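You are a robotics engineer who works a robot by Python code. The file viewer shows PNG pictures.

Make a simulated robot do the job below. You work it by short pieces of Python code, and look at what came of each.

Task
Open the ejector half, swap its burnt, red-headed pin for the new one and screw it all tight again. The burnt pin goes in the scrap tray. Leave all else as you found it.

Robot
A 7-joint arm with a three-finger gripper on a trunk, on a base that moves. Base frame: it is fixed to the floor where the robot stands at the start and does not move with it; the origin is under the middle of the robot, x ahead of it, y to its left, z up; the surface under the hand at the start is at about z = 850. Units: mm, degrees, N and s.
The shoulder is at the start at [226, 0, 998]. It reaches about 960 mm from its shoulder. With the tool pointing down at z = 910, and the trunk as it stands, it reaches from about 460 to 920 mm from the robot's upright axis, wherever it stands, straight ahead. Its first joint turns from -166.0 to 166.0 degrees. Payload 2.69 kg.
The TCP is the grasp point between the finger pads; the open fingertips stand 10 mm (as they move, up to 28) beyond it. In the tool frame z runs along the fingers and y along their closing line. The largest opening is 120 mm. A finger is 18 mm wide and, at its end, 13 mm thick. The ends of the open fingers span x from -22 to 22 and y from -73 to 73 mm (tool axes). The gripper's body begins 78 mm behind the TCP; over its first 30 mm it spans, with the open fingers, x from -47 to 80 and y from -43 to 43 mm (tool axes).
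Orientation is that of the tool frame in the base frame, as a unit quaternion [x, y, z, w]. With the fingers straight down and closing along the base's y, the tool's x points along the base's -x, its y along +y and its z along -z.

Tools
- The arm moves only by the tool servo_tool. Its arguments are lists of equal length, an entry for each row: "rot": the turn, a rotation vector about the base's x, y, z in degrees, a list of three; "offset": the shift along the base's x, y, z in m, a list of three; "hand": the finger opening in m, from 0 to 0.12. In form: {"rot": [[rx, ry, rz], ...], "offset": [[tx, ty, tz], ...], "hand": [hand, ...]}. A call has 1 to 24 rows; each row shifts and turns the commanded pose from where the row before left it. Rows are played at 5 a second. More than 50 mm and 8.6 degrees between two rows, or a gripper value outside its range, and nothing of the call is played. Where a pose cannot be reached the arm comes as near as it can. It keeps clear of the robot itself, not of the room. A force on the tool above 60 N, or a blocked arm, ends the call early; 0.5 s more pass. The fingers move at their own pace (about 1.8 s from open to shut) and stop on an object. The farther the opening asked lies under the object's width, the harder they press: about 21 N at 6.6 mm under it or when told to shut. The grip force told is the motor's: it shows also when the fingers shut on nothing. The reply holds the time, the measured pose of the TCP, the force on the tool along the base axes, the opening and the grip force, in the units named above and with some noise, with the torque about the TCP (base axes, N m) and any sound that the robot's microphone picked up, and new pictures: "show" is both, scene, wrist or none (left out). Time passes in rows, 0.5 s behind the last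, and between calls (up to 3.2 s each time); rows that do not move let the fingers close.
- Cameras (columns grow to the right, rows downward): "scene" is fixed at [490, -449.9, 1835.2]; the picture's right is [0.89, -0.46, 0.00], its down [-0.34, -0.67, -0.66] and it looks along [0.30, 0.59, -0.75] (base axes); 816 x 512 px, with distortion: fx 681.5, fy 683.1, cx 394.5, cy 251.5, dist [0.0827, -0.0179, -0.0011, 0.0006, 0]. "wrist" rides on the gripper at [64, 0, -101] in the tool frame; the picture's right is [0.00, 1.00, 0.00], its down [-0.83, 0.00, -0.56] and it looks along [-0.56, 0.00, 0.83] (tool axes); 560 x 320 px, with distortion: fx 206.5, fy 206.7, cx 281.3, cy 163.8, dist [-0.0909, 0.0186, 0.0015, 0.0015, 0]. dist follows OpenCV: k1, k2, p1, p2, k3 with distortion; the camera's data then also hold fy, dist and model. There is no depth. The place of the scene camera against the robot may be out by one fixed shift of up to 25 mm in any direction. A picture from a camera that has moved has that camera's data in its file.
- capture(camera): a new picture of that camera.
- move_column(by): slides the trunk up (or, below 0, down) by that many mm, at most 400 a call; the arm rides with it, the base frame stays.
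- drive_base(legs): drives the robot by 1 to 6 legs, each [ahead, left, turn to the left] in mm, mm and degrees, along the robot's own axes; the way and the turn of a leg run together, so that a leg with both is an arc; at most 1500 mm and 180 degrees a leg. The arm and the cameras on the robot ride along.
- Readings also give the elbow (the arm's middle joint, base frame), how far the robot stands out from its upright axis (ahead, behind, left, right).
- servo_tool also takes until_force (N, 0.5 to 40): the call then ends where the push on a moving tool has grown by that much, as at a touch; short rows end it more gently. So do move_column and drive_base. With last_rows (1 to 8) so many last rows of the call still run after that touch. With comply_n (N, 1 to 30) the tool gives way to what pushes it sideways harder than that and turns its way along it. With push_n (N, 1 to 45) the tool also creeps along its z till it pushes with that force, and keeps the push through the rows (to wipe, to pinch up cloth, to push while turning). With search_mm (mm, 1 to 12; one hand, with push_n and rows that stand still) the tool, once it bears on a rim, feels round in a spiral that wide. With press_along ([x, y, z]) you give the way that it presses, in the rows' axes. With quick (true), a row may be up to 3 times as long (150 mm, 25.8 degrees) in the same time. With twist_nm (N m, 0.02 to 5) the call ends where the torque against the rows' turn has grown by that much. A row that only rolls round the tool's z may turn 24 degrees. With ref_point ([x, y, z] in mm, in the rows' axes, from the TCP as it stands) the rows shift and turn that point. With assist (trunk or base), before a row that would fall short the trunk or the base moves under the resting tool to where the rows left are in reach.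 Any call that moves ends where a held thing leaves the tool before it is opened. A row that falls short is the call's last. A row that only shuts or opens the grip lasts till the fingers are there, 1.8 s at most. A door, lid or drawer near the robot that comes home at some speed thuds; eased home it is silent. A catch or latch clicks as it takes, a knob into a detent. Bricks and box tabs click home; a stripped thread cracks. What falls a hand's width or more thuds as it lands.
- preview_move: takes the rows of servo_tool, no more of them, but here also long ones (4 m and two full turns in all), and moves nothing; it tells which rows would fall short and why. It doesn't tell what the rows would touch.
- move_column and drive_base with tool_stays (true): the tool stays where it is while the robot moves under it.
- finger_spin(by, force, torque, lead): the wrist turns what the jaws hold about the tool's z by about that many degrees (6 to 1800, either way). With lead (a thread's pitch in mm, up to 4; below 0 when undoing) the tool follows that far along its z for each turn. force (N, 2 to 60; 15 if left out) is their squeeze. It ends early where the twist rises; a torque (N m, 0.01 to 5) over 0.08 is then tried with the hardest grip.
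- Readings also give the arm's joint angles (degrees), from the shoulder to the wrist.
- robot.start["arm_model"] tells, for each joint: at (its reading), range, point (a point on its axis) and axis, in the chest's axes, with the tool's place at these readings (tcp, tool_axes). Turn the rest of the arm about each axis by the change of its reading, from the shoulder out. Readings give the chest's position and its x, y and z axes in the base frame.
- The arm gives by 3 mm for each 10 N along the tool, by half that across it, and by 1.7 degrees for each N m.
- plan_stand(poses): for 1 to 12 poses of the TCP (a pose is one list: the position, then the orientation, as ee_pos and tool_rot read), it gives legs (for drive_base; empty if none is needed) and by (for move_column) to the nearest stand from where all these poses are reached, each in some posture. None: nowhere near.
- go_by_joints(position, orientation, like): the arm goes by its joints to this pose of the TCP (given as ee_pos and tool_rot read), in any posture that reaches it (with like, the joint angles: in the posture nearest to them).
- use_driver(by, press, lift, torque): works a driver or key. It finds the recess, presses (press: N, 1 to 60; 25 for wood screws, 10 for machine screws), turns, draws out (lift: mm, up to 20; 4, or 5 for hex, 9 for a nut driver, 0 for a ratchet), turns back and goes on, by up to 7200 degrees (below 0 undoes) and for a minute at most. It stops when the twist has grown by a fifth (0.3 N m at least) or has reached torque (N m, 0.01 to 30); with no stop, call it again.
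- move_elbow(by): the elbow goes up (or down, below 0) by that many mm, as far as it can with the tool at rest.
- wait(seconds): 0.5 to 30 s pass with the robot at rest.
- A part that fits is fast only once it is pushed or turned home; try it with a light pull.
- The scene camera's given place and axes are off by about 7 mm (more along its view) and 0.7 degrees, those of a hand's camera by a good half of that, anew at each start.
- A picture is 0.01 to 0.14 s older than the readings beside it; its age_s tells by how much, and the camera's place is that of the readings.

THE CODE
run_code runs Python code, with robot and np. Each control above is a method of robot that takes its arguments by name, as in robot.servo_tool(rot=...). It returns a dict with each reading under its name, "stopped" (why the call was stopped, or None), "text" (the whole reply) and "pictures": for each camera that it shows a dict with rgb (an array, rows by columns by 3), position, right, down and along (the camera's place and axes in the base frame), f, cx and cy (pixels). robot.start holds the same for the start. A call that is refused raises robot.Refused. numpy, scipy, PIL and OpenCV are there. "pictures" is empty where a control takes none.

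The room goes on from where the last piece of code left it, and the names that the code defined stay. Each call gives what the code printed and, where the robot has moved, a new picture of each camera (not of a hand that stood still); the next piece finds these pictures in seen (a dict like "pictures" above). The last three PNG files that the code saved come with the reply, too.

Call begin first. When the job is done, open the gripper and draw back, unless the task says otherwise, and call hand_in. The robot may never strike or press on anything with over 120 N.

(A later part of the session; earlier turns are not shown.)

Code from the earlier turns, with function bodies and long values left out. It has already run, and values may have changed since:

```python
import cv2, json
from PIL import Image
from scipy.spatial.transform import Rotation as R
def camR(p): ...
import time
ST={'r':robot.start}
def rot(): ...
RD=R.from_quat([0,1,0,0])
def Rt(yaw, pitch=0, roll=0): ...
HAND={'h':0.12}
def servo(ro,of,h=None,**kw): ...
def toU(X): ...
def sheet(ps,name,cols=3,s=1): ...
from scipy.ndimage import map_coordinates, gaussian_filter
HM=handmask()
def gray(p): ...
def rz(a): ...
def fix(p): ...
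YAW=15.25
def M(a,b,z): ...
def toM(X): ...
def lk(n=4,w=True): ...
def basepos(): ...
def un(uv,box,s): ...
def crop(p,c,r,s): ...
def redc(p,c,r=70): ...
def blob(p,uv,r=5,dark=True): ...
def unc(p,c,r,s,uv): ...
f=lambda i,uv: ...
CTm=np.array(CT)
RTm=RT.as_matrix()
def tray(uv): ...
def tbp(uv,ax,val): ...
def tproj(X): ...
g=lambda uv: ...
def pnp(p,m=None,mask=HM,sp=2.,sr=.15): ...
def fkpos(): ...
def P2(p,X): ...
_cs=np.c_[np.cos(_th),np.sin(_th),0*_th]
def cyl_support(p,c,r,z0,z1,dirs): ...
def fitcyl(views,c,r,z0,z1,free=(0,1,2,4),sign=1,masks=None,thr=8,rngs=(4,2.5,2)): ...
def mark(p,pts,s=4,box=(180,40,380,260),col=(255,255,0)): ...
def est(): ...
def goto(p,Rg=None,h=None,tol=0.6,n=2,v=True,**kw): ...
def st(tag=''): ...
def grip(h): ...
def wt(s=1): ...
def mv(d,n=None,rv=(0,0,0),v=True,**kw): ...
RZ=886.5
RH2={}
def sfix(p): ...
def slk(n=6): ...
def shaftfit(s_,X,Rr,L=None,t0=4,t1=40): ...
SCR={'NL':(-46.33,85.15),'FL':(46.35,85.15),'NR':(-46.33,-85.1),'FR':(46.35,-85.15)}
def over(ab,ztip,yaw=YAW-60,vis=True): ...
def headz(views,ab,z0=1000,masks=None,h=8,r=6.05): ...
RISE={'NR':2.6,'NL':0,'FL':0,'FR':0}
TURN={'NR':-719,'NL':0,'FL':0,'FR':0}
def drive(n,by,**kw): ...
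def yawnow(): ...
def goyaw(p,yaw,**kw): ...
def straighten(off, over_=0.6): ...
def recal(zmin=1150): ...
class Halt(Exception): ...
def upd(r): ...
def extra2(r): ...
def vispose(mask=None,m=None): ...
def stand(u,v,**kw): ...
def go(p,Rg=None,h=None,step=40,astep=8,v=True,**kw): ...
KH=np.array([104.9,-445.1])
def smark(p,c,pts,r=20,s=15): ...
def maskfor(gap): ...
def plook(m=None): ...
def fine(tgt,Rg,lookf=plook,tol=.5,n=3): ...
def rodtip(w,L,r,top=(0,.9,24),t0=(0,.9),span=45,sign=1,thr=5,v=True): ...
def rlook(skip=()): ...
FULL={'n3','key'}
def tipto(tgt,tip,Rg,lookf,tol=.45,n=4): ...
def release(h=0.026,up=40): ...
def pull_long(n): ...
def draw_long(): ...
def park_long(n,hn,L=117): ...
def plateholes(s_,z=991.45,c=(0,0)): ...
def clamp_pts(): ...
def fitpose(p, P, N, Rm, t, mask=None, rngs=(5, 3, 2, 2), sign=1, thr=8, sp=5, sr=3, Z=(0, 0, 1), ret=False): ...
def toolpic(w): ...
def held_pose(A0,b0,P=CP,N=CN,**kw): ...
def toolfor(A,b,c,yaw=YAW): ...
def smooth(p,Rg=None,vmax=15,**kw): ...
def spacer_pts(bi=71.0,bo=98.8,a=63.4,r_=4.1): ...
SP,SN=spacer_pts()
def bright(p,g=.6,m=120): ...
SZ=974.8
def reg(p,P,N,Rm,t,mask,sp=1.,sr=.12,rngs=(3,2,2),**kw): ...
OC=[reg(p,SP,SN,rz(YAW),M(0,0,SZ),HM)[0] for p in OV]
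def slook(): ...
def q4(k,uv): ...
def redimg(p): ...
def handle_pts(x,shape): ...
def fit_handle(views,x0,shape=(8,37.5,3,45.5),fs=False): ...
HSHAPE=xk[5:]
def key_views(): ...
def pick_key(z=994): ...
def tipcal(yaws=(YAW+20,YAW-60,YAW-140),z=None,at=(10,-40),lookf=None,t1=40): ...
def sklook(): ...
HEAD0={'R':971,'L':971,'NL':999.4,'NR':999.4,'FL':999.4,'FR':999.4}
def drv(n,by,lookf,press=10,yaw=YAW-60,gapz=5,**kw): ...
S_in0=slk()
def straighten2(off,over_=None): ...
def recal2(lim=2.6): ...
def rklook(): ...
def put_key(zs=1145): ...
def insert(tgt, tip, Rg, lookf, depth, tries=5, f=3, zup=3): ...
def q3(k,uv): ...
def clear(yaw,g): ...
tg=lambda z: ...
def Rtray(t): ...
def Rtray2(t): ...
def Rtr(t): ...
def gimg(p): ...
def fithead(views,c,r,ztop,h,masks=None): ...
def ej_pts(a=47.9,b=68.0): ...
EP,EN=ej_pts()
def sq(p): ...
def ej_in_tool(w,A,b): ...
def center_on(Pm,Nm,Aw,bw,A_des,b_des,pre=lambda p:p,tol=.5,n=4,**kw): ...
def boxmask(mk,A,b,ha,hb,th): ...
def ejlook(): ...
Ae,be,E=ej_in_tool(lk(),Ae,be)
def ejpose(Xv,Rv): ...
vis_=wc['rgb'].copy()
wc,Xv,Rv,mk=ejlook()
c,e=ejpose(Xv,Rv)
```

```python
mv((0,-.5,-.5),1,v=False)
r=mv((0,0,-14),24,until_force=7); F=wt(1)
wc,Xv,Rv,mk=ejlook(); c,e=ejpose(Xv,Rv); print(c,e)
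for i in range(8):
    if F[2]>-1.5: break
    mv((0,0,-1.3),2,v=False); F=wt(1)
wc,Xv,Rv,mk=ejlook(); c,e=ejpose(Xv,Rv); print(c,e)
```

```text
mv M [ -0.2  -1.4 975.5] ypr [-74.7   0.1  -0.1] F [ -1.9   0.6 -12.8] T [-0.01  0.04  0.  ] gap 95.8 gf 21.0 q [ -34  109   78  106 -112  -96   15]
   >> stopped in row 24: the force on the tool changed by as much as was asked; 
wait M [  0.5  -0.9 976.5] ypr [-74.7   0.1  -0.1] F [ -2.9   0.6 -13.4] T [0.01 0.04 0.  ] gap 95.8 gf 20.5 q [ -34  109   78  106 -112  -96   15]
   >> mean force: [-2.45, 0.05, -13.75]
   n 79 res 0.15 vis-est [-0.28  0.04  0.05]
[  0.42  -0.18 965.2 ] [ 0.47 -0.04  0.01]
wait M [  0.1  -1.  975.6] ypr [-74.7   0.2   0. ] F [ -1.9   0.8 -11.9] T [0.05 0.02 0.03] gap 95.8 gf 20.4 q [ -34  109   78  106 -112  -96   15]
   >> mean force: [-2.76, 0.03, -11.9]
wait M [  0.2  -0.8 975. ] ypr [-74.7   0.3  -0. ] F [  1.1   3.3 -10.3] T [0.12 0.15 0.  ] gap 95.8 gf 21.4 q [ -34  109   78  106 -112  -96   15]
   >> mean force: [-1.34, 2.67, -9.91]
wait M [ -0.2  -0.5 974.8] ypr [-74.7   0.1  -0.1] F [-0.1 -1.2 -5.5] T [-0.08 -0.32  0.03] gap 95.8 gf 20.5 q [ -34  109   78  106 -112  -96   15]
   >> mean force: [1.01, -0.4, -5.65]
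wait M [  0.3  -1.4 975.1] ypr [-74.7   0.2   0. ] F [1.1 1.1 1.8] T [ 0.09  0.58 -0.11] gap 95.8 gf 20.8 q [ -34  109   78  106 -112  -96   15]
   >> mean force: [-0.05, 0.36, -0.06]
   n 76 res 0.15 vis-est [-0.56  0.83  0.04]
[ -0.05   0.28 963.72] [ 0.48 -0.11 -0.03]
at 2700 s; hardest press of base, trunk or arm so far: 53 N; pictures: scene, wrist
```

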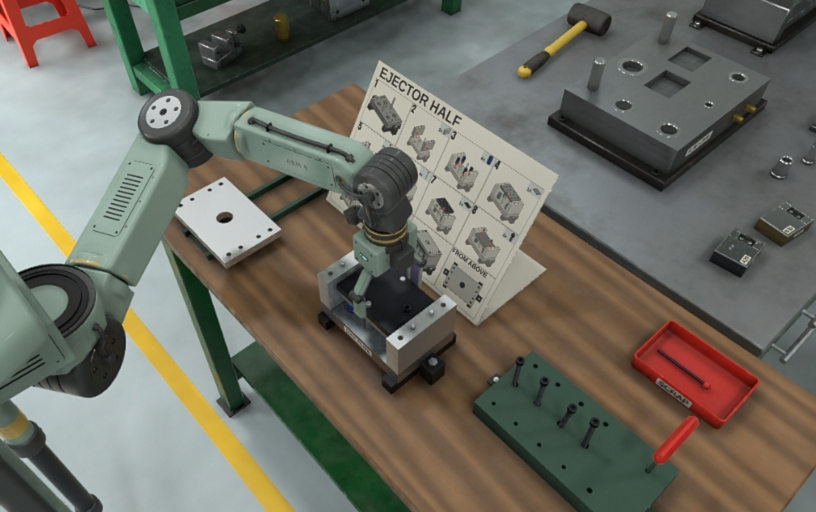

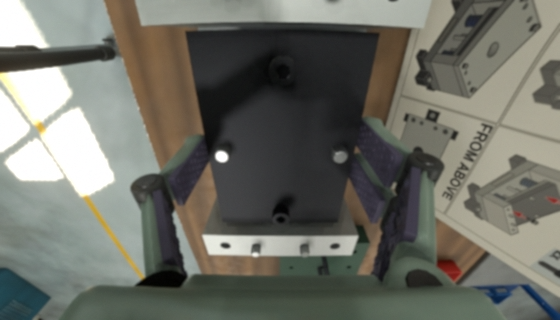

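```python
grip(.108); mv((0,0,45),6); grip(.12)
OV2=[]
for (a,b,z,yaw) in [(0,-40,1025,YAW-90),(0,0,1030,YAW),(0,0,1030,YAW-135),(0,0,1030,YAW-180)]:
    goyaw(M(a,b,z),yaw,v=False); OV2.append(slook()[0])
for p in OV2+[OC[i] for i in (1,3,6,7)]:
    A_,b_,E,res=fitpose(sq(p),EP,EN,rz(YAW),M(0,0,963),HM,ret=True,thr=4,sp=3,sr=.3,rngs=(3,2,2)); print(toM(b_),R.from_matrix(rz(YAW).T@A_).as_rotvec(degrees=True),round(res,2),len(E))
sheet([smark(bright(p),P2(p,M(0,b,974))[0],P2(p,[M(0,b,975.3)+6.5*c for c in _cs[::9]]+[M(0,b,975.3)]),15,12) for b in (-50.2,50.2) for p in OV2],'s1.png',4)
s_=slk(); sheet([crop(bright(p,.7,200),(380,305),50,7) for p in (S_in0,s_)],'s2.png',2)
```

```text
grip M [ -0.1   0.4 978.6] ypr [-74.7   0.2   0. ] F [-0.1 -0.2  0.2] T [-0.01 -0.02 -0.01] gap 108.2 gf 0.1 q [ -34  109   77  106 -112  -96   15]
   >> mean force: [-0.3, 0.04, -0.14]
mv M [   0.1   -0.4 1017.5] ypr [-74.7   0.2   0. ] F [-0.8  0.6 -0.3] T [-0.02  0.01  0.02] gap 108.2 gf 0.1 q [ -34  112   74  102 -115 -100   16]
grip M [   0.1   -0.4 1017.5] ypr [-74.7   0.2   0. ] F [ 0.7 -1.1 -0.4] T [ 0.03  0.02 -0.01] gap 119.9 gf 0.1 q [ -34  112   74  102 -115 -100   16]
   >> mean force: [-0.02, 0.04, -0.21]
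[  0.5    0.04 964.32] [ 0.43  0.01 -0.14] 0.13 69
[  0.17   0.16 964.26] [-0.26 -0.74 -0.06] 0.12 113
[  1.15   0.3  964.75] [-0.14  0.06  0.12] 0.09 81
[  2.81  -1.61 969.16] [-0.18 -1.96 -0.02] 0.1 80
[  0.37  -0.57 964.09] [ 0.25  0.68 -0.14] 0.11 86
[ -0.07   0.15 964.48] [-0.35 -1.43 -0.1 ] 0.12 100
[  0.87   0.2  964.67] [0.05 0.01 0.06] 0.08 77
[  1.5   -0.82 964.32] [ 0.59  1.84 -0.46] 0.13 91
at 2717 s; hardest press of base, trunk or arm so far: 53 N; pictures: scene, wrist, s1.png, s2.png
```

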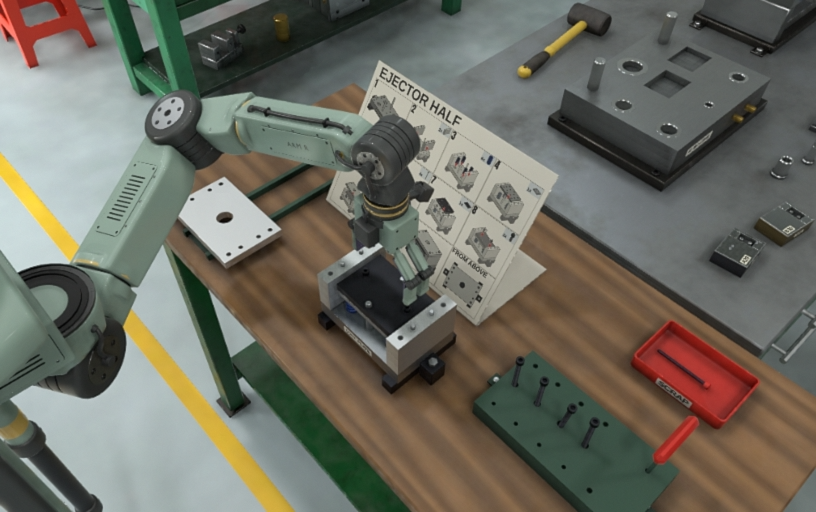

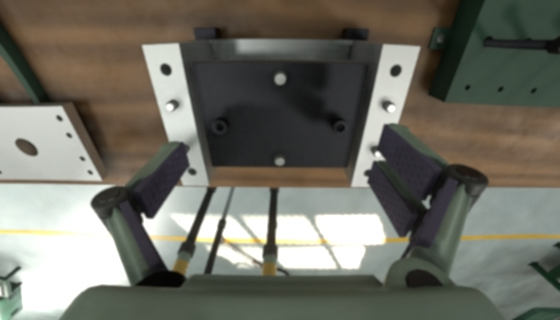

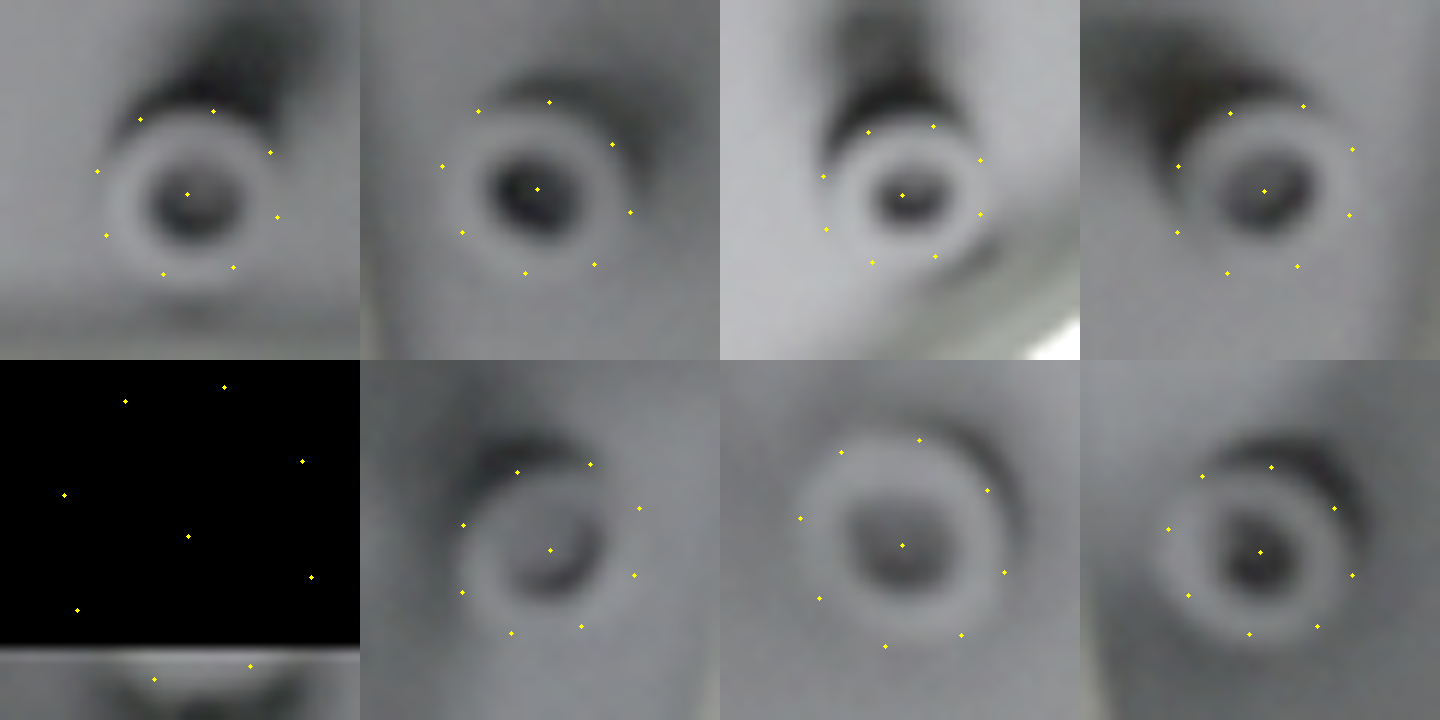

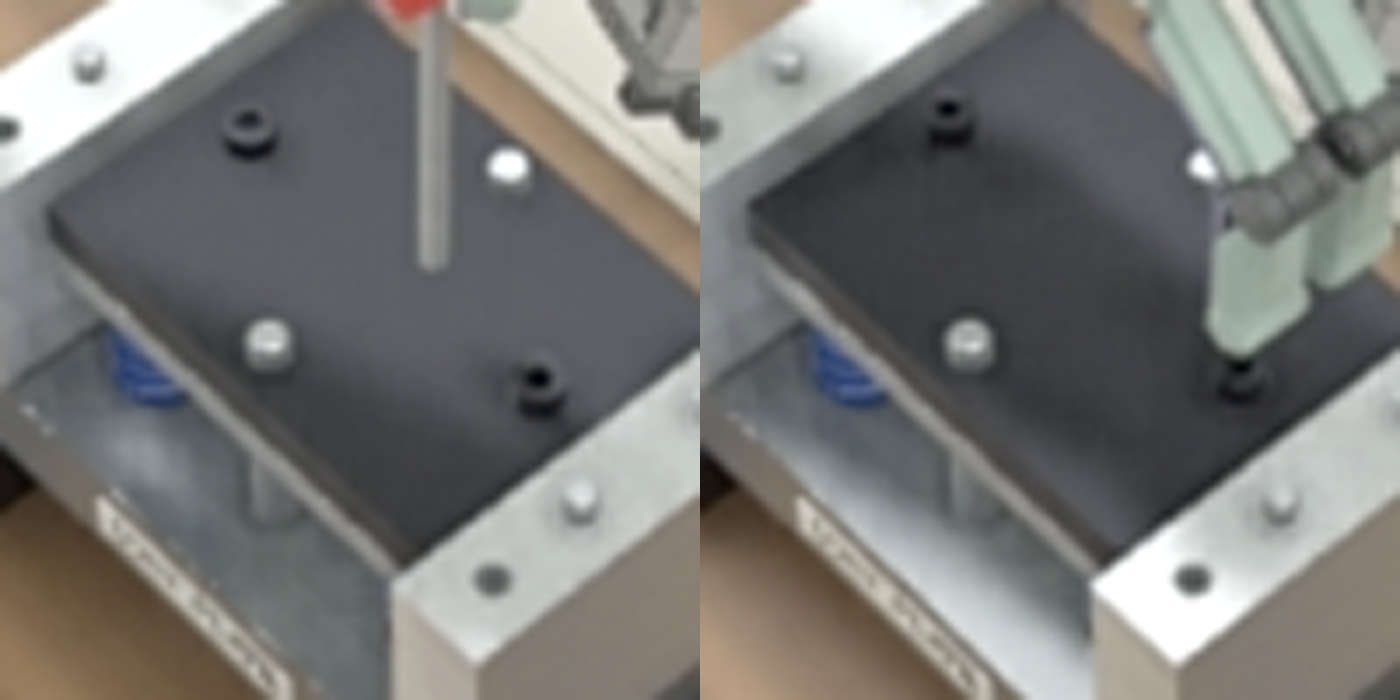

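```python
RISE['R']=4.6; RISE['L']=4.6
FULL.discard('n3'); RH2['n3']=np.array([19.75,-227.5-45.08*2,RZ])
go(M(0,0,1080),v=False); goyaw(M(0,-60,1085),YAW-90,v=False); HAND['h']=.06
stand(200,-260); go(M(105,-425,1080),v=False)
vs=key_views(); xk,e=fit_handle(vs,[105.4,-451,997.5,0,0],HSHAPE); print(xk,e)
sheet([mark(p,P2(p,handle_pts(xk[:5],xk[5:])[::3]),4,(190,40,390,200)) for p in vs],'s1.png',2)
```

```text
base [ 197. -250.] M [  45.9 -427.  1084.6] ypr [-74.9  -0.2  -0.1] F [-0.   1.  -0.3] T [-0.05  0.    0.02] gap 119.9 gf 0.1 q [ -23  118   74   90 -119 -104   15]
[ 105.59 -452.86  997.16   -0.46    0.34    8.4    38.85    2.99   44.54] 0.33622032694175585
at 2730 s; hardest press of base, trunk or arm so far: 53 N; pictures: scene, wrist, s1.png
```

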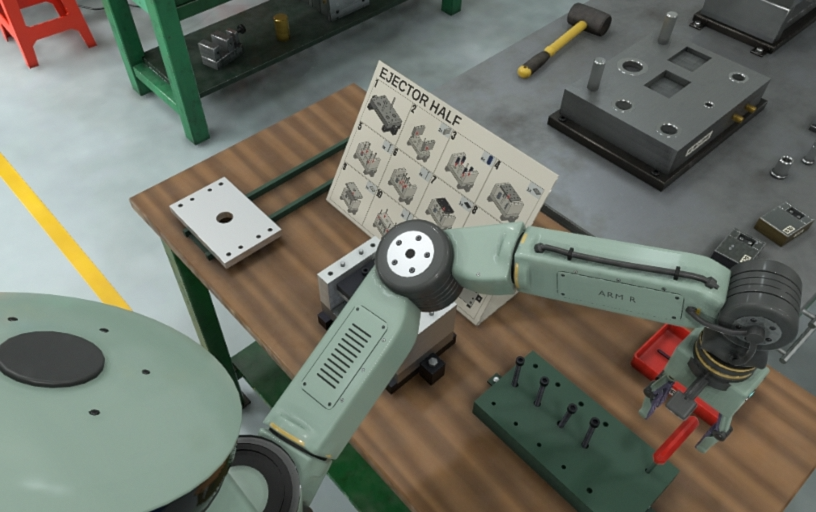

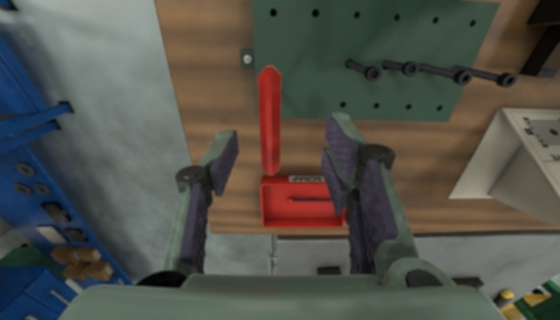

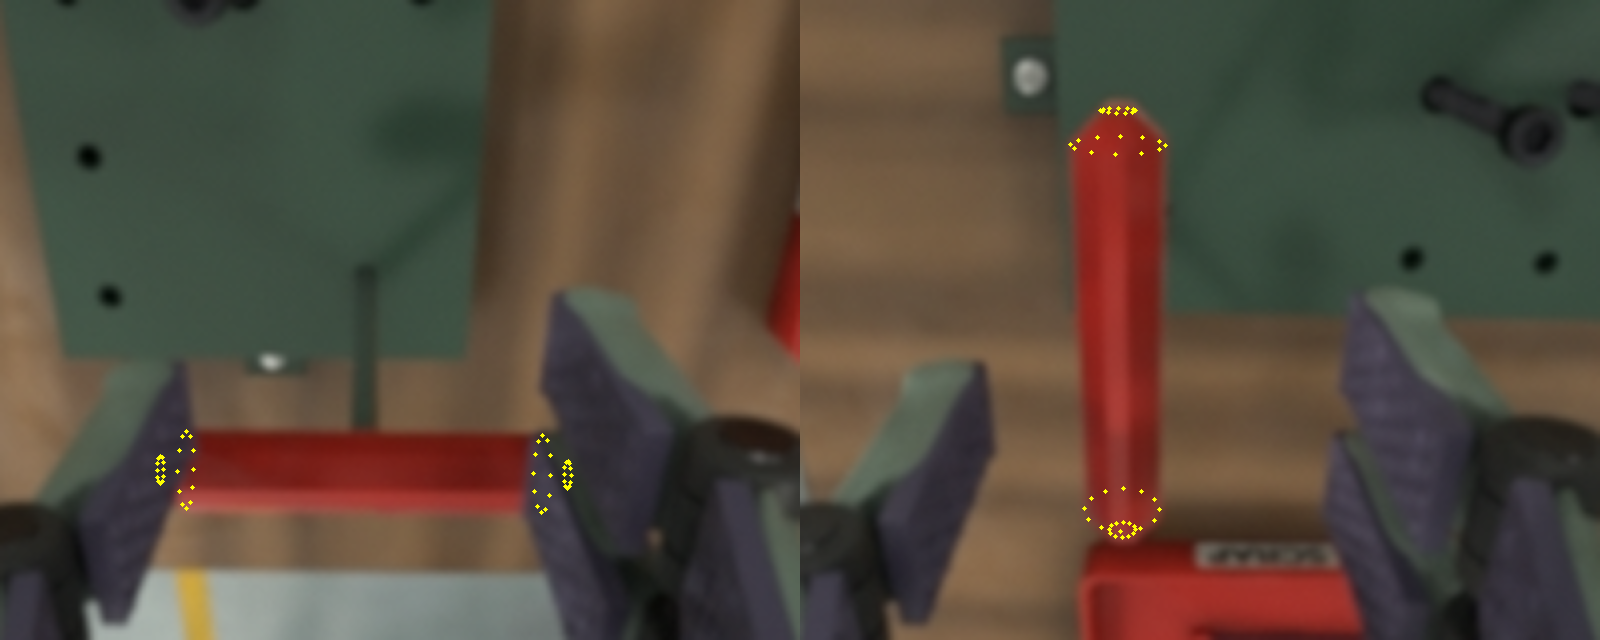

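```python
def pick_key(xk,depth=3.5):
    H=M(*xk[:3]); Pv=M(KH[0],KH[1],872); ax=(Pv-H)/np.linalg.norm(Pv-H)
    rv=np.cross([0,0,-1],ax); Rg=R.from_rotvec(rv)*Rt(YAW+xk[3]); tp=H+ax*depth
    go(tp-ax*40,Rg,0.036,v=False); go(tp,Rg,step=10,v=False)
    wc,Xv,Rv,mk=fine(tp,Rg,rlook,tol=.5,n=4)
    grip(0.0)
    if not 14<ST['r']['finger_gap']<17: raise Halt()
    L=139.3+(H-Xv)@ax+0.6
    go(M(KH[0],KH[1],Xv[2]+3),Rt(YAW),step=2,astep=1,v=False)
    r=mv((0,0,45),9,until_force=8)
    if r['stopped']: raise Halt()
    return L
KL=pick_key(xk); TIP=np.array([0,0,KL]); print(KL)
go(M(105,-445,1150),Rt(YAW),v=False); go(M(40,-330,1150),v=False)
stand(135,40)
go(M(-5,-20,1140),v=False)
sol,ims=tipcal(z=976+KL+2,at=(-5,-20),lookf=sklook,t1=25); sheet(ims,'s1.png',3); TIP[:2]=sol[:2]; go(M(-5,-20,990+KL),v=False)
```

```text
fine err [0.09 0.1  0.53] [-0.04 -0.14  0.01]
grip M [ 106.3 -451.8  993.9] ypr [14.7  0.6  3.8] F [-0.2  0.8 -0.1] T [0.02 0.   0.  ] gap 15.2 gf 21.8 q [ -15  112   86   82 -111 -100  -69]
   >> mean force: [-0.03, 0.39, 0.26]
mv M [ 103.8 -445.4 1041.3] ypr [15.3 -0.2 -0.1] F [-0.   0.3  0. ] T [0.   0.   0.02] gap 15.2 gf 21.4 q [ -17  115   82   81 -113 -101  -68]
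136.9227870303412
base [138.  37.] M [ -20.8  -41.3 1149.1] ypr [15.3  0.2  0.3] F [-0.1  0.5 -1.1] T [ 0.01 -0.   -0.02] gap 15.2 gf 20.6 q [ -37  122   66   89 -124 -111  -66]
tip [-0.51 -0.52 -0.59] w,ends [[-4.6, 3.25], [-3.1, -5.5], [-2.1, -5.25]]
at 2753 s; hardest press of base, trunk or arm so far: 53 N; pictures: scene, wrist, s1.png
```

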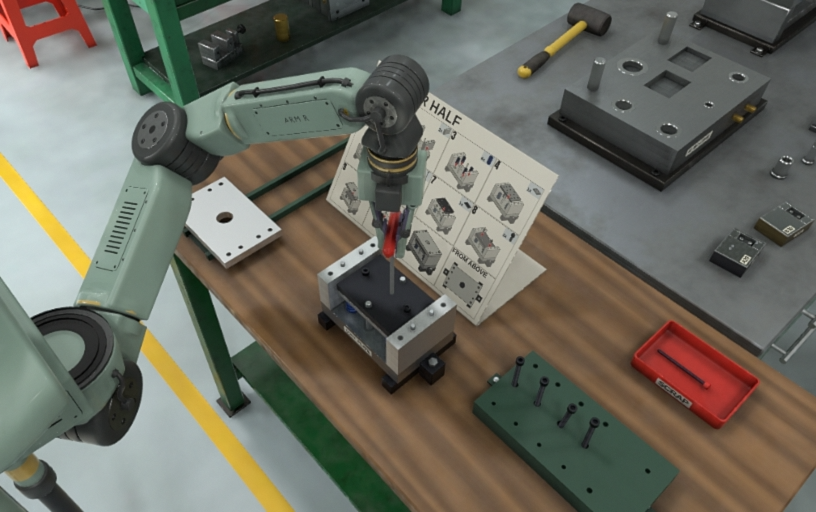

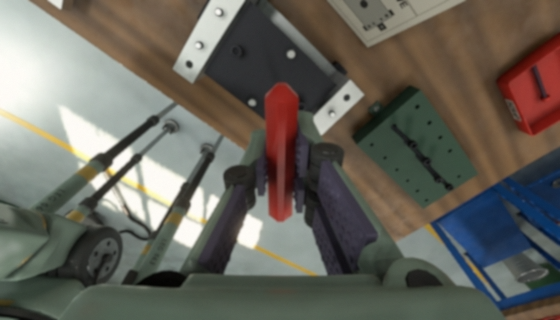

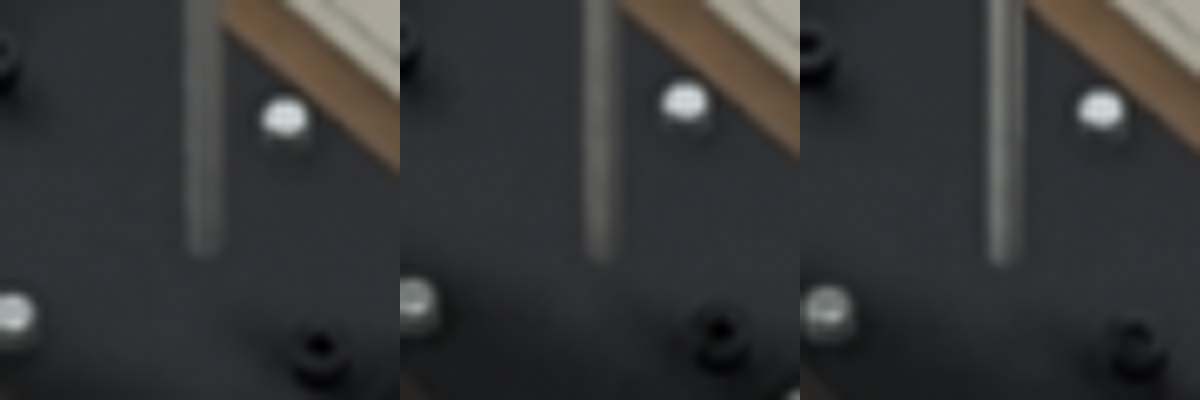

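```python
from scipy.signal import find_peaks
def shaftfit(s_,X,Rr,L=None,t0=5,t1=40):
    L=L or KL; gg=gray(s_); profs=[]; ss=np.arange(-8,8.01,.25)
    for t in np.linspace(t0,t1,13):
        P=X+Rr.apply([0,0,L-t]); uv=P2(s_,P)[0]; d=P2(s_,P+Rr.apply([0,0,1]))[0]-uv; d/=np.linalg.norm(d); n=np.array([d[1],-d[0]])
        profs.append(map_coordinates(gg,[uv[1]+ss*n[1],uv[0]+ss*n[0]],order=3))
    prof=np.median(profs,0); bg=np.median(np.r_[prof[:6],prof[-6:]]); sg=np.sign(prof[np.argmax(np.abs(prof-bg))]-bg)
    gr=np.gradient(gaussian_filter(prof,.8))*sg; th=.22*np.abs(gr).max()
    def sub(w,i): a,b,c=w[i-1],w[i],w[i+1]; return ss[i]+.25*.5*(a-c)/(a-2*b+c)
    a=sub(gr,find_peaks(gr,height=th)[0][0]); b=sub(-gr,find_peaks(-gr,height=th)[0][-1])
    P=X+Rr.apply([0,0,L]); uv=P2(s_,P)[0]
    J=np.array([(P2(s_,P+Rr.apply(e))[0]-uv)@n for e in ([1,0,0],[0,1,0])])
    s2=np.arange(-6,6.01,.25); o=uv+n*(a+b)/2; pr=map_coordinates(gg,[o[1]+s2*d[1],o[0]+s2*d[0]],order=3); e=s2[np.argmax(-sg*np.gradient(gaussian_filter(pr,2)))]
    return (a+b)/2*L/(L-(t0+t1)/2),J,b-a,e
sol,ims=tipcal(z=976+KL+2,at=(-5,-20),lookf=sklook,t1=25); TIP[:2]=sol[:2]; go(M(-5,-20,990+KL),v=False)
TURN.update(R=0,L=0,NL=0,NR=0,FL=0,FR=0)
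ss=[S_in0,slk()]
r=drv('R',1800,sklook); print(r['text'].split('\n')[-3:]); ss.append(recal2())
sheet([crop(bright(p),P2(p,M(*SCR['R'],970))[0],15,12) for p in ss],'s1.png',len(ss))
```

```text
tip [-0.49  0.59 -0.03] w,ends [[4.5, 0.75], [4.7, 2.0], [4.1, 2.0]]
  tip err [-0.38 -0.14  0.86] [-0.23 -0.03 -0.37] tries 1
start M [  -1.4  -50.8 1118.5] ypr [-44.6   0.3   0.1] F [ 1.6  0.5 -0.6] T [-0.01  0.03  0.04] gap 15.2 gf 20.9 q [ -35  120   70   90 -121 -108   -6]
drv M [  -0.9  -49.2 1115.7] ypr [163.6   0.5   0.5] F [ 0.2 -1.2 -0.1] T [-0.06  0.03  0.04] gap 15.2 gf 20.6 q [ -31  110   61   90 -113 -116  141]
   >> turned: 110.0
R turn 110.0 tip z 978.8 wall 169
['hardest press of base, trunk or arm so far: 53 N', 'stops so far: 2', 'turned: 110.0']
tip [ 0.25 -0.04 -0.04] w,ends [[4.4, 1.25], [4.7, 2.0], [4.2, 1.5]]
at 2840 s; hardest press of base, trunk or arm so far: 53 N; pictures: scene, wrist, s1.png
```

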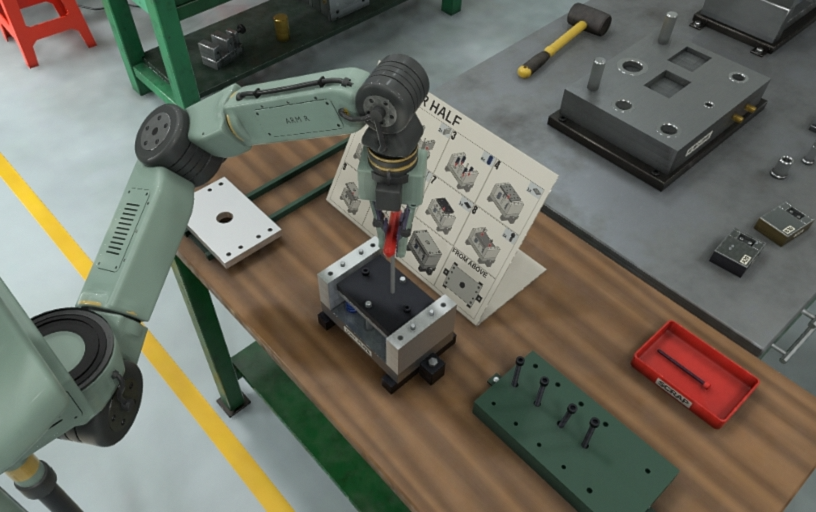

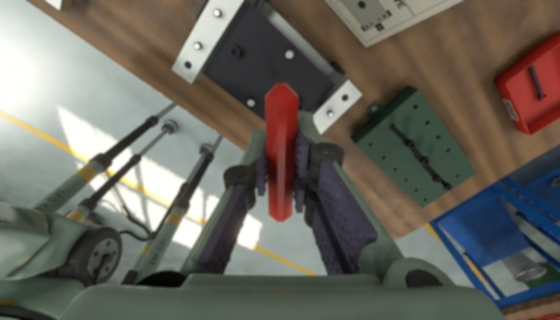

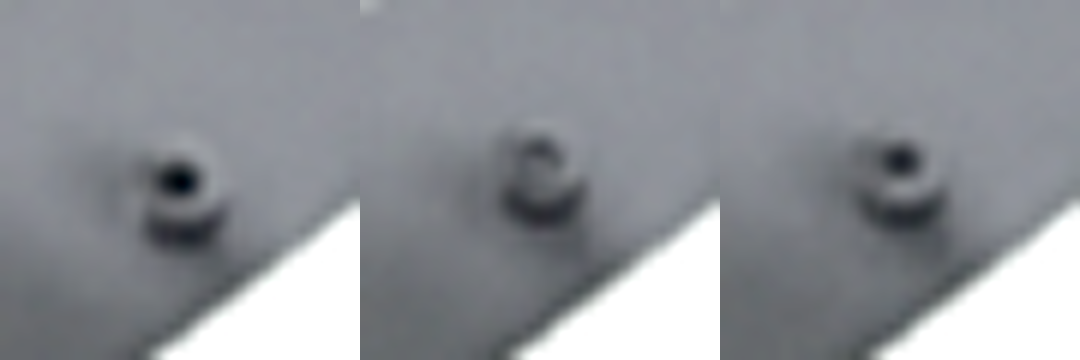

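```python
RISE['R']=4.2
r=drv('R',1800,sklook); ss.append(recal2())
sheet([crop(bright(p),P2(p,M(*SCR['R'],970))[0],15,12) for p in ss],'s1.png',len(ss))
```

```text
  tip err [ 0.03 -0.12  0.23] [ 0.12 -0.1  -0.03] tries 1
start M [  -0.3  -50.  1117.9] ypr [-44.9   0.    0. ] F [ 1.   0.6 -0.7] T [-0.01  0.    0.  ] gap 15.2 gf 20.6 q [ -35  120   70   90 -121 -108   -5]
drv M [  -0.9  -48.8 1112.1] ypr [171.3   0.4   0.4] F [ 0.3 -1.2 -0.3] T [-0.01  0.   -0.01] gap 15.2 gf 20.9 q [ -31  109   61   91 -112 -116  134]
   >> turned: 805.0
R turn 915.0 tip z 975.2 wall 175
tip [ 0.31 -0.27 -0.24] w,ends [[4.1, 1.75], [4.5, 2.0], [4.3, 1.25]]
at 2916 s; hardest press of base, trunk or arm so far: 53 N; pictures: scene, wrist, s1.png
```

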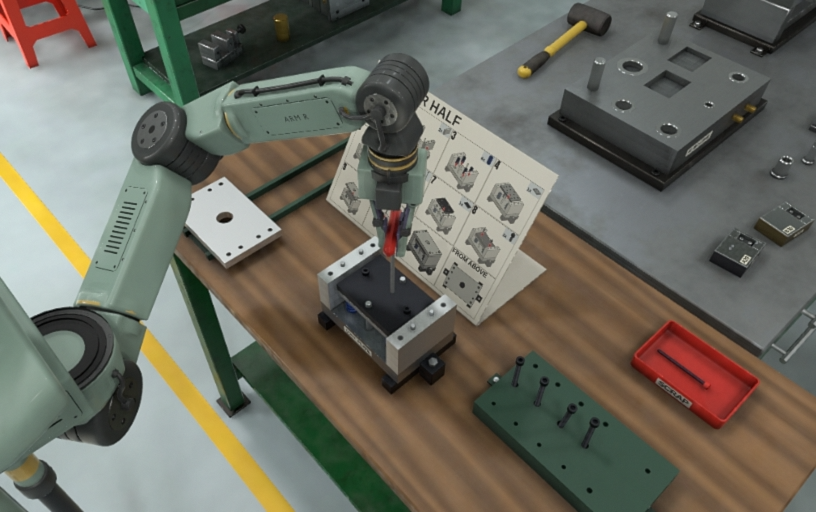

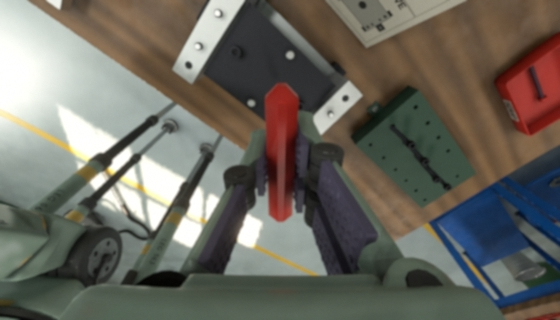

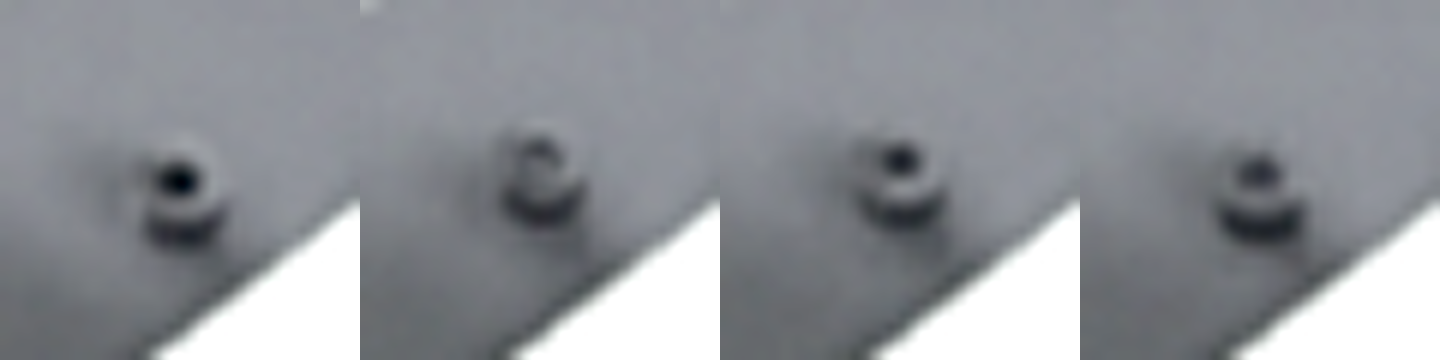

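```python
RISE['R']=1.4
sl=[S_in0,slk()]
for i in range(2):
    if TURN['L']>700: break
    r=drv('L',900-TURN['L'],sklook); RISE['L']=max(0,4.5-TURN['L']/360*1.25); sl.append(recal2())
    if r['stopped']: break
sheet([crop(bright(p),P2(p,M(*SCR['L'],970))[0],15,12) for p in sl],'s1.png',len(sl))
```

```text
tip err [-0.12 -0.35  0.33] [0.03 0.02 0.18] tries 1
start M [  -0.8   48.4 1117.8] ypr [-44.9   0.2   0.2] F [ 0.2 -0.5 -1. ] T [0.01 0.04 0.01] gap 15.2 gf 21.0 q [ -50  120   67   94 -123 -108    5]
drv M [   0.6   48.6 1113.6] ypr [23.9  0.6 -0.1] F [ 0.1 -0.4  8.3] T [-0.04 -0.08 -0.01] gap 15.2 gf 21.0 q [ -49  118   67   94 -122 -108  -64]
   >> mean force: [0.27, -0.01, 3.43] | turned: 0.0 | stopped: the bit has found no recess
L turn 0.0 tip z 976.7 wall 88
tip [-1.   -0.15 -0.14] w,ends [[4.1, 1.25], [4.4, 2.0], [4.1, 2.0]]
at 2977 s; hardest press of base, trunk or arm so far: 53 N; pictures: scene, wrist, s1.png
```

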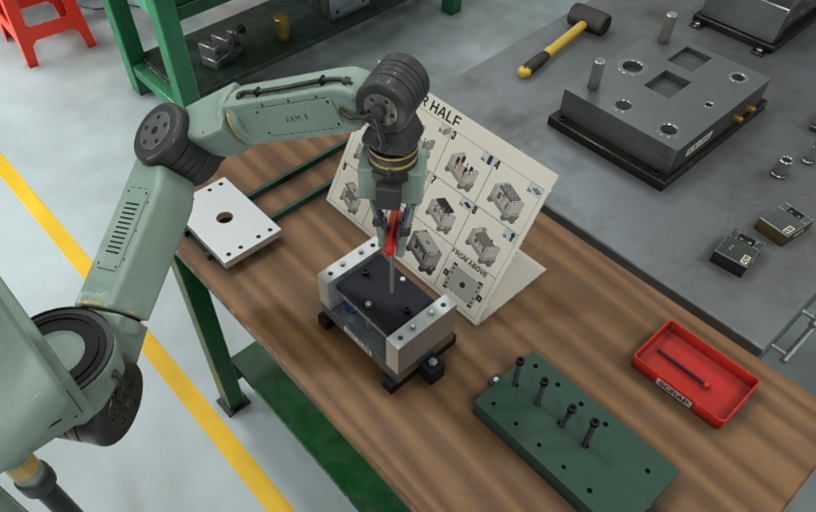

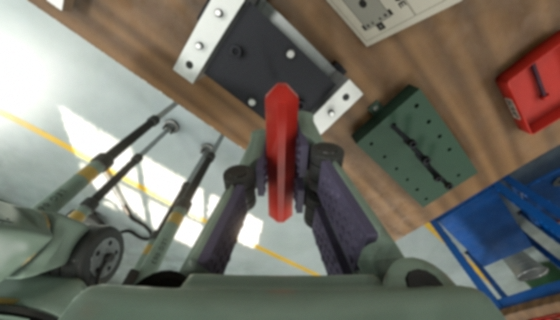

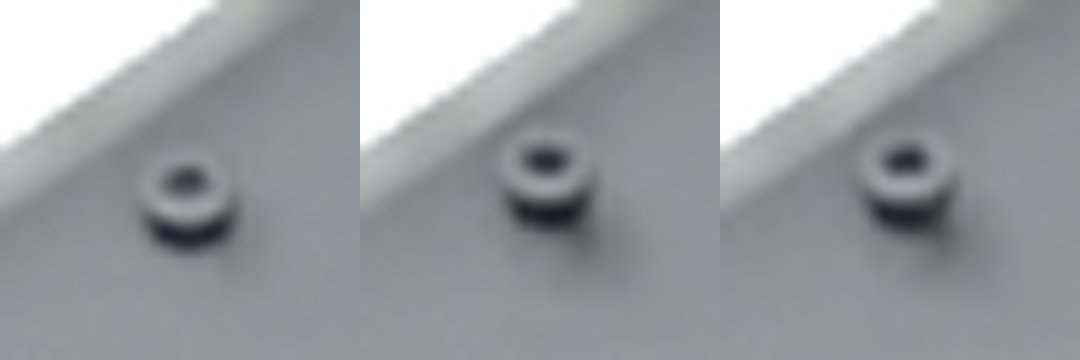

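```python
for i in range(2):
    if TURN['L']>700: break
    r=drv('L',900-TURN['L'],sklook,yaw=YAW-40); RISE['L']=max(0,4.5-TURN['L']/360*1.25); sl.append(recal2())
    if r['stopped']: break
sheet([crop(bright(p),P2(p,M(*SCR['L'],970))[0],15,12) for p in [S_in0]+sl[-3:]],'s1.png',4)
```

```text
tip err [-0.03 -0.45 -0.33] [-0.05 -0.12 -0.07] tries 1
start M [  -2.1   49.  1117.3] ypr [-24.7   0.1   0.1] F [-0.   0.2 -0.2] T [-0.03 -0.    0.01] gap 15.2 gf 21.3 q [ -50  120   68   94 -123 -107  -15]
drv M [  -1.2   50.  1111.6] ypr [176.8   1.    0.2] F [-0.1  0.  -0.1] T [0.   0.04 0.02] gap 15.2 gf 21.0 q [ -46  109   59   96 -114 -116  138]
   >> turned: 785.0
L turn 785.0 tip z 974.7 wall 136
tip [-0.99  0.05  0.04] w,ends [[4.4, 0.75], [4.7, 2.0], [4.1, 2.0]]
at 3060 s; hardest press of base, trunk or arm so far: 53 N; pictures: scene, wrist, s1.png
```

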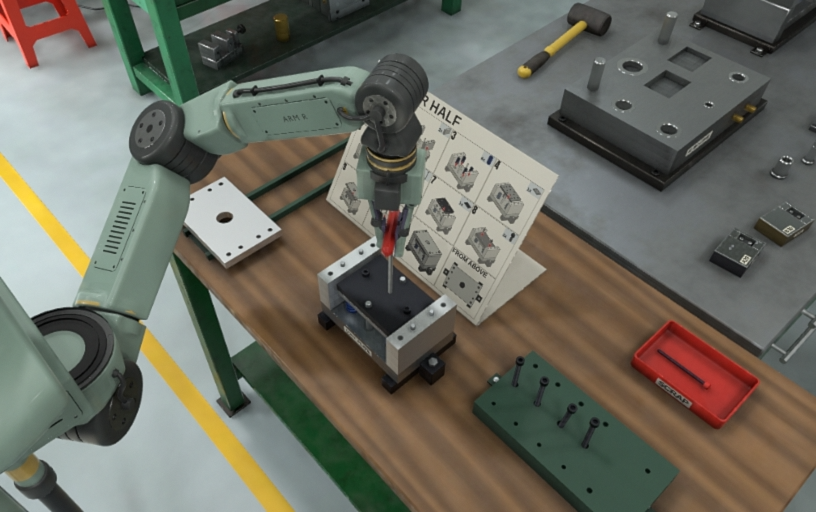

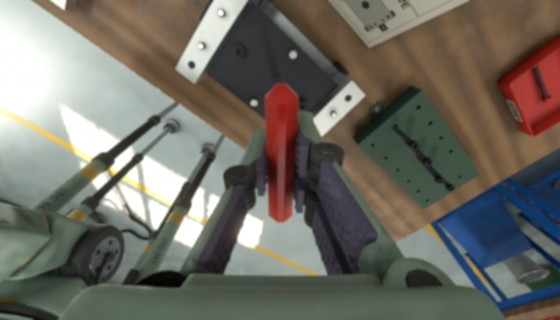

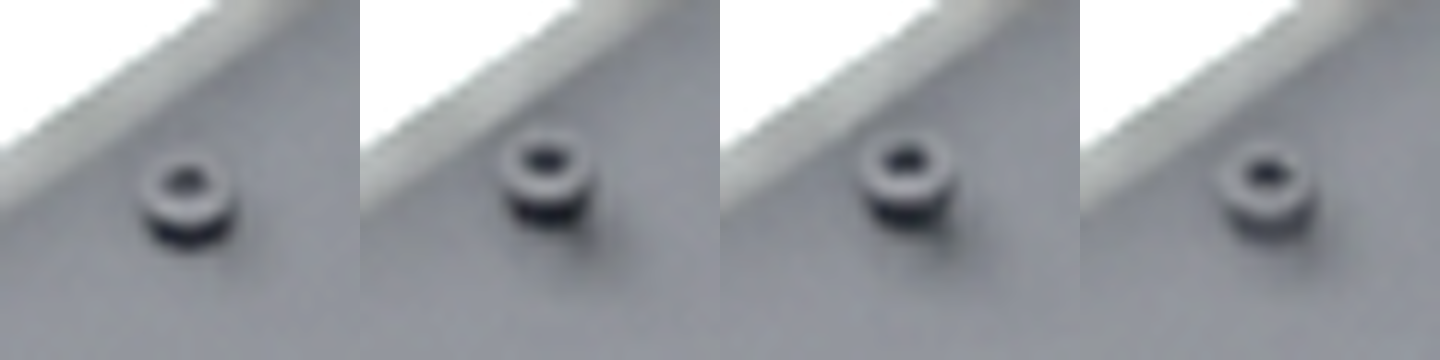

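```python
def drv(n,by,lookf,press=10,yaw=YAW-40,gapz=5,stay=False,**kw):
    t0=time.time(); zt=HEAD0[n]+RISE[n]+gapz; tgt=M(*SCR[n],zt); Rg=Rt(yaw)
    p=toM(est()); zs=max(zt+8+KL,p[2]) 
    goyaw(M(*SCR[n],zs),yaw,v=False)
    tipto(tgt,TIP,Rg,lookf,tol=.6,n=4); st('start')
    if ST['r']['joint angles'][0]<-54: raise Halt()
    r=upd(robot.use_driver(by=by,press=press,lift=5,**kw)); st('drv'); extra2(r)
    TURN[n]+=r.get('turned',0); print(n,'turn',TURN[n],'tip z',round(est()[2]-KL,1),'wall',round(time.time()-t0))
    if not stay: mv((0,0,zt+10-(est()[2]-KL)),4,v=False)
    return r
r=drv('L',900,sklook,stay=True); print(r['text'])
```

```text
tip err [-0.01  0.32 -0.57] [ 0.03  0.22 -0.08] tries 2
start M [  -2.2   51.5 1114.5] ypr [-24.7  -0.1   0. ] F [ 0.2  0.3 -0.7] T [-0.    0.03 -0.01] gap 15.2 gf 21.1 q [ -50  118   66   95 -122 -108  -16]
drv M [  -3.2   49.1 1110.1] ypr [-38.7   0.5   0.2] F [-0.   0.3 -0.2] T [-0.01  0.   -0.03] gap 15.2 gf 21.0 q [ -45  110   60   95 -115 -116   -7]
   >> mean force: [0.1, 0.12, 2.99] | turned: 0.0 | stopped: the bit has found no recess
L turn 785.0 tip z 973.2 wall 168
t: 3129.0
ee_pos: [769.8, 207.2, 1110.3]
tool_rot: [0.331, 0.943, 0.003, -0.004]
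force: [-0.1, 0.3, -0.2]
mean force: [0.1, 0.12, 2.99]
ft_torque: [-0.01, 0.0, -0.03]
finger_gap: 15.2
gripper_force: 21.0
joint angles: [-45.4, 109.8, 60.2, 95.2, -114.8, -116.2, -6.9]
elbow: [524.4, 409.7, 1179.1]
trunk travel left (down, up): [-614.0, -1.0]
robot x, y, heading: [123.3, 72.7, 15.3]
stands out: [713.0, 306.0, 306.0, 306.0]
chest position: [241.2, 106.5, 1036.8]
chest axes: [[0.9643, 0.2648, 0.0], [-0.2648, 0.9643, 0.0001], [0.0, -0.0001, 1.0]]
hardest press of base, trunk or arm so far: 53 N
stops so far: 2
turned: 0.0
stopped: the bit has found no recess
at 3129 s; hardest press of base, trunk or arm so far: 53 N; pictures: scene, wrist
```

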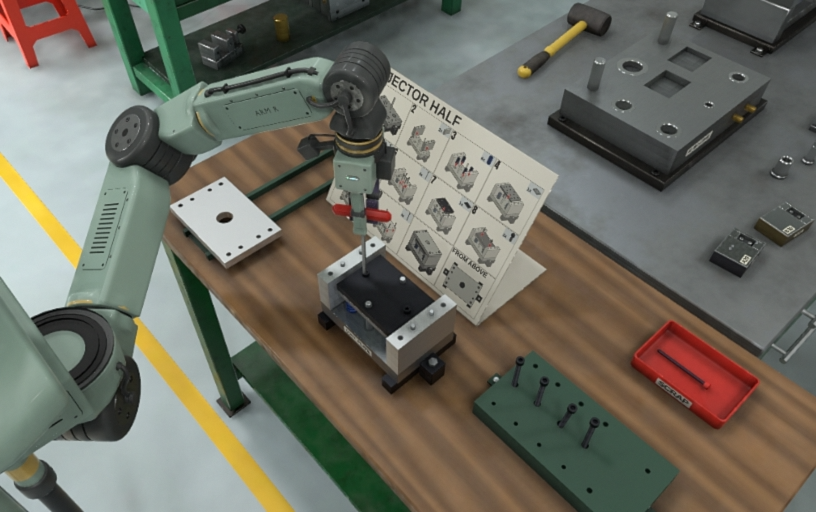

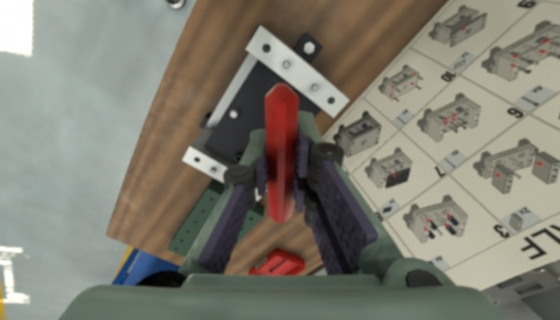

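```python
mv((0,0,12),3,v=False); s_=recal2()
ims=[]
for yaw in (YAW-40,YAW-130):
    goyaw(M(*SCR['L'],990+KL),yaw,v=False)
    wc,Xv,Rv=tipto(M(*SCR['L'],977),TIP,Rt(yaw),sklook,tol=.5,n=4); s_=slk(8)
    print('vis tip',toM(Xv+Rv.apply(TIP)),'est tip',toM(est()+rot().apply(TIP)))
    ims.append(smark(bright(s_,.7,160),P2(s_,M(*SCR['L'],978))[0],P2(s_,[M(*SCR['L'],z) for z in (972.7,977,985,995)]),14,20))
    mv((0,0,12),2,v=False)
sheet(ims,'s1.png',2)
```

```text
tip [-0.31  0.1   0.07] w,ends [[4.4, 0.25], [3.4, 1.25], [4.2, 2.0]]
  tip err [-0.3  -0.29  0.55] [ 0.18 -0.05  0.05] tries 1
vis tip [ -0.3   49.96 977.55] est tip [ -1.21  50.28 977.68]
  tip err [-0.06 -0.18 -0.76] [0.26 0.02 0.04] tries 1
vis tip [ -0.06  50.07 976.24] est tip [ -0.43  50.12 977.02]
at 3152 s; hardest press of base, trunk or arm so far: 53 N; pictures: scene, wrist, s1.png
```

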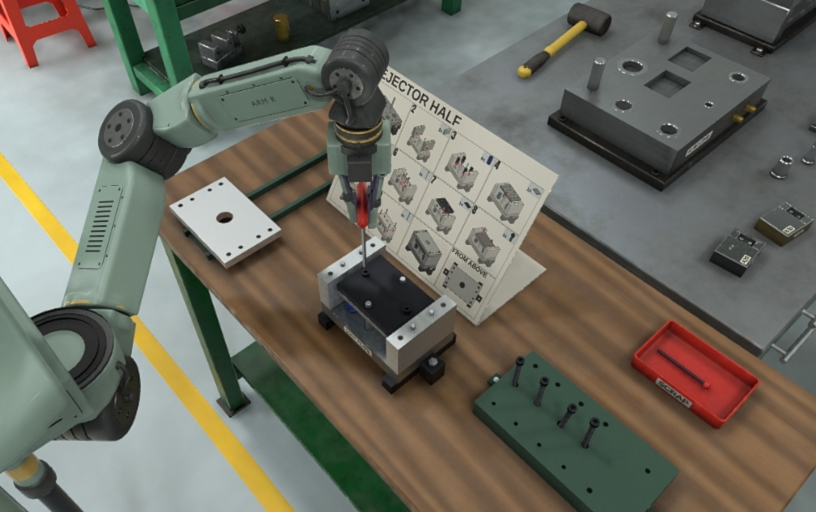

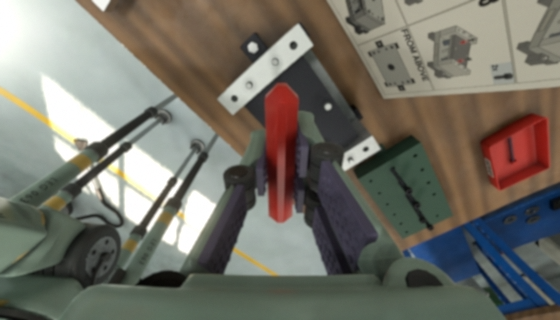

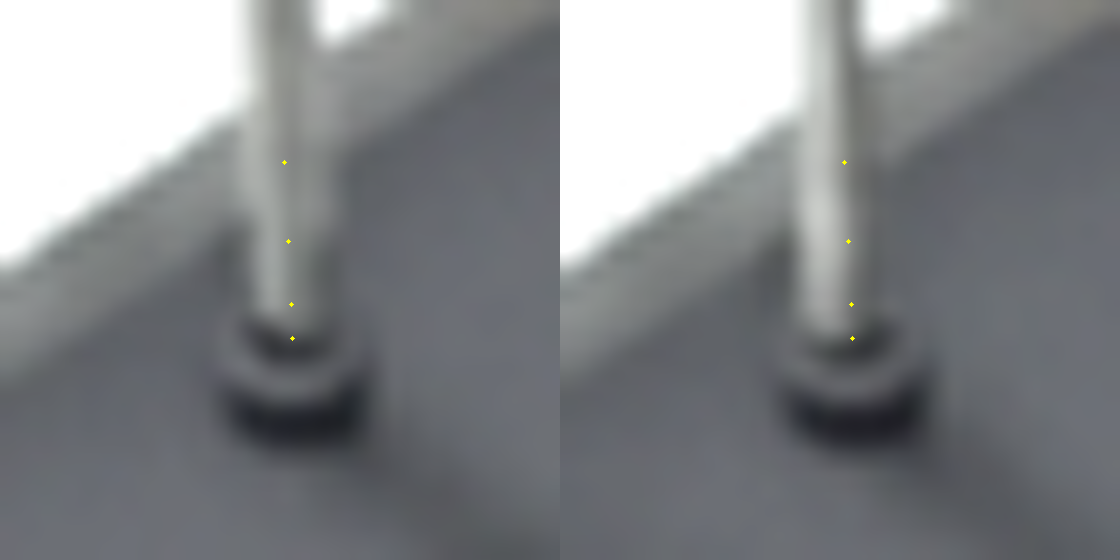

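```python
def tipz(): return (est()+rot().apply(TIP))[2]
def roll(deg,n,**kw):
    # clockwise (tightening) for deg>0, about the key's tip
    ref=[float(a) for a in rot().apply(TIP)*np.array([1,1,0])]
    return servo([[0,0,-deg/n]]*n,[[0,0,0]]*n,ref_point=ref,**kw)
def stt(tag=''):
    r=ST['r']; print(tag,'tip',np.round(toM(est()+rot().apply(TIP)),1),'yaw',round(yawnow(),1),'tilt',np.round((rot()*RD.inv()).as_euler('ZYX',degrees=True)[1:],1),'F',np.round(toU(r['force']),1),'T',np.round(toU(r['ft_torque']),2),'gap',r['finger_gap'],'q',np.round(r['joint angles']).astype(int),'|',r['stopped'] or '')
goyaw(M(*SCR['L'],990+KL),YAW+30,v=False)
wc,Xv,Rv=tipto(M(*SCR['L'],975),TIP,Rt(YAW+30),sklook,tol=.4,n=5)
r=mv((0,0,-7),14,until_force=3,v=False); stt('touch')
for i in range(4):
    r=roll(20,8,push_n=5); stt('roll'); extra2(r)
```

```text
tip err [-0.2   0.22  0.51] [ 0.25 -0.08  0.12] tries 1
touch tip [ -0.2  50.7 974. ] yaw 45.3 tilt [ 0.1 -0.3] F [ 0.5 -0.  -1. ] T [ 0.01 -0.    0.01] gap 15.2 q [ -51  119   68   95 -123 -106  -85] | stopped in row 5: the force on the tool changed by as much as was asked; the commanded pose now lies on the row's line, as far along as the tool got
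roll tip [  0.1  49.7 972.8] yaw 25.2 tilt [-0.1 -0.5] F [-1.1  0.3  4.8] T [-0.05  0.08  0.03] gap 15.2 q [ -49  115   65   95 -119 -110  -67] | 
roll tip [ -0.1  50.1 972.6] yaw 5.5 tilt [-0.2 -0.2] F [-0.9  0.5  3. ] T [-0.02  0.03  0.02] gap 15.2 q [ -47  112   62   95 -116 -113  -49] | 
roll tip [  0.2  50.1 972.5] yaw -15.1 tilt [-0.3 -0.2] F [0.2 1.  6.3] T [0.05 0.07 0.03] gap 15.2 q [ -45  109   60   95 -114 -116  -30] | 
roll tip [  0.4  50.7 972.5] yaw -34.6 tilt [0. 0.] F [-0.1  0.1  4.8] T [ 0.03 -0.01  0.04] gap 15.2 q [ -45  109   60   95 -114 -116  -11] |
at 3168 s; hardest press of base, trunk or arm so far: 53 N; pictures: scene, wrist
```

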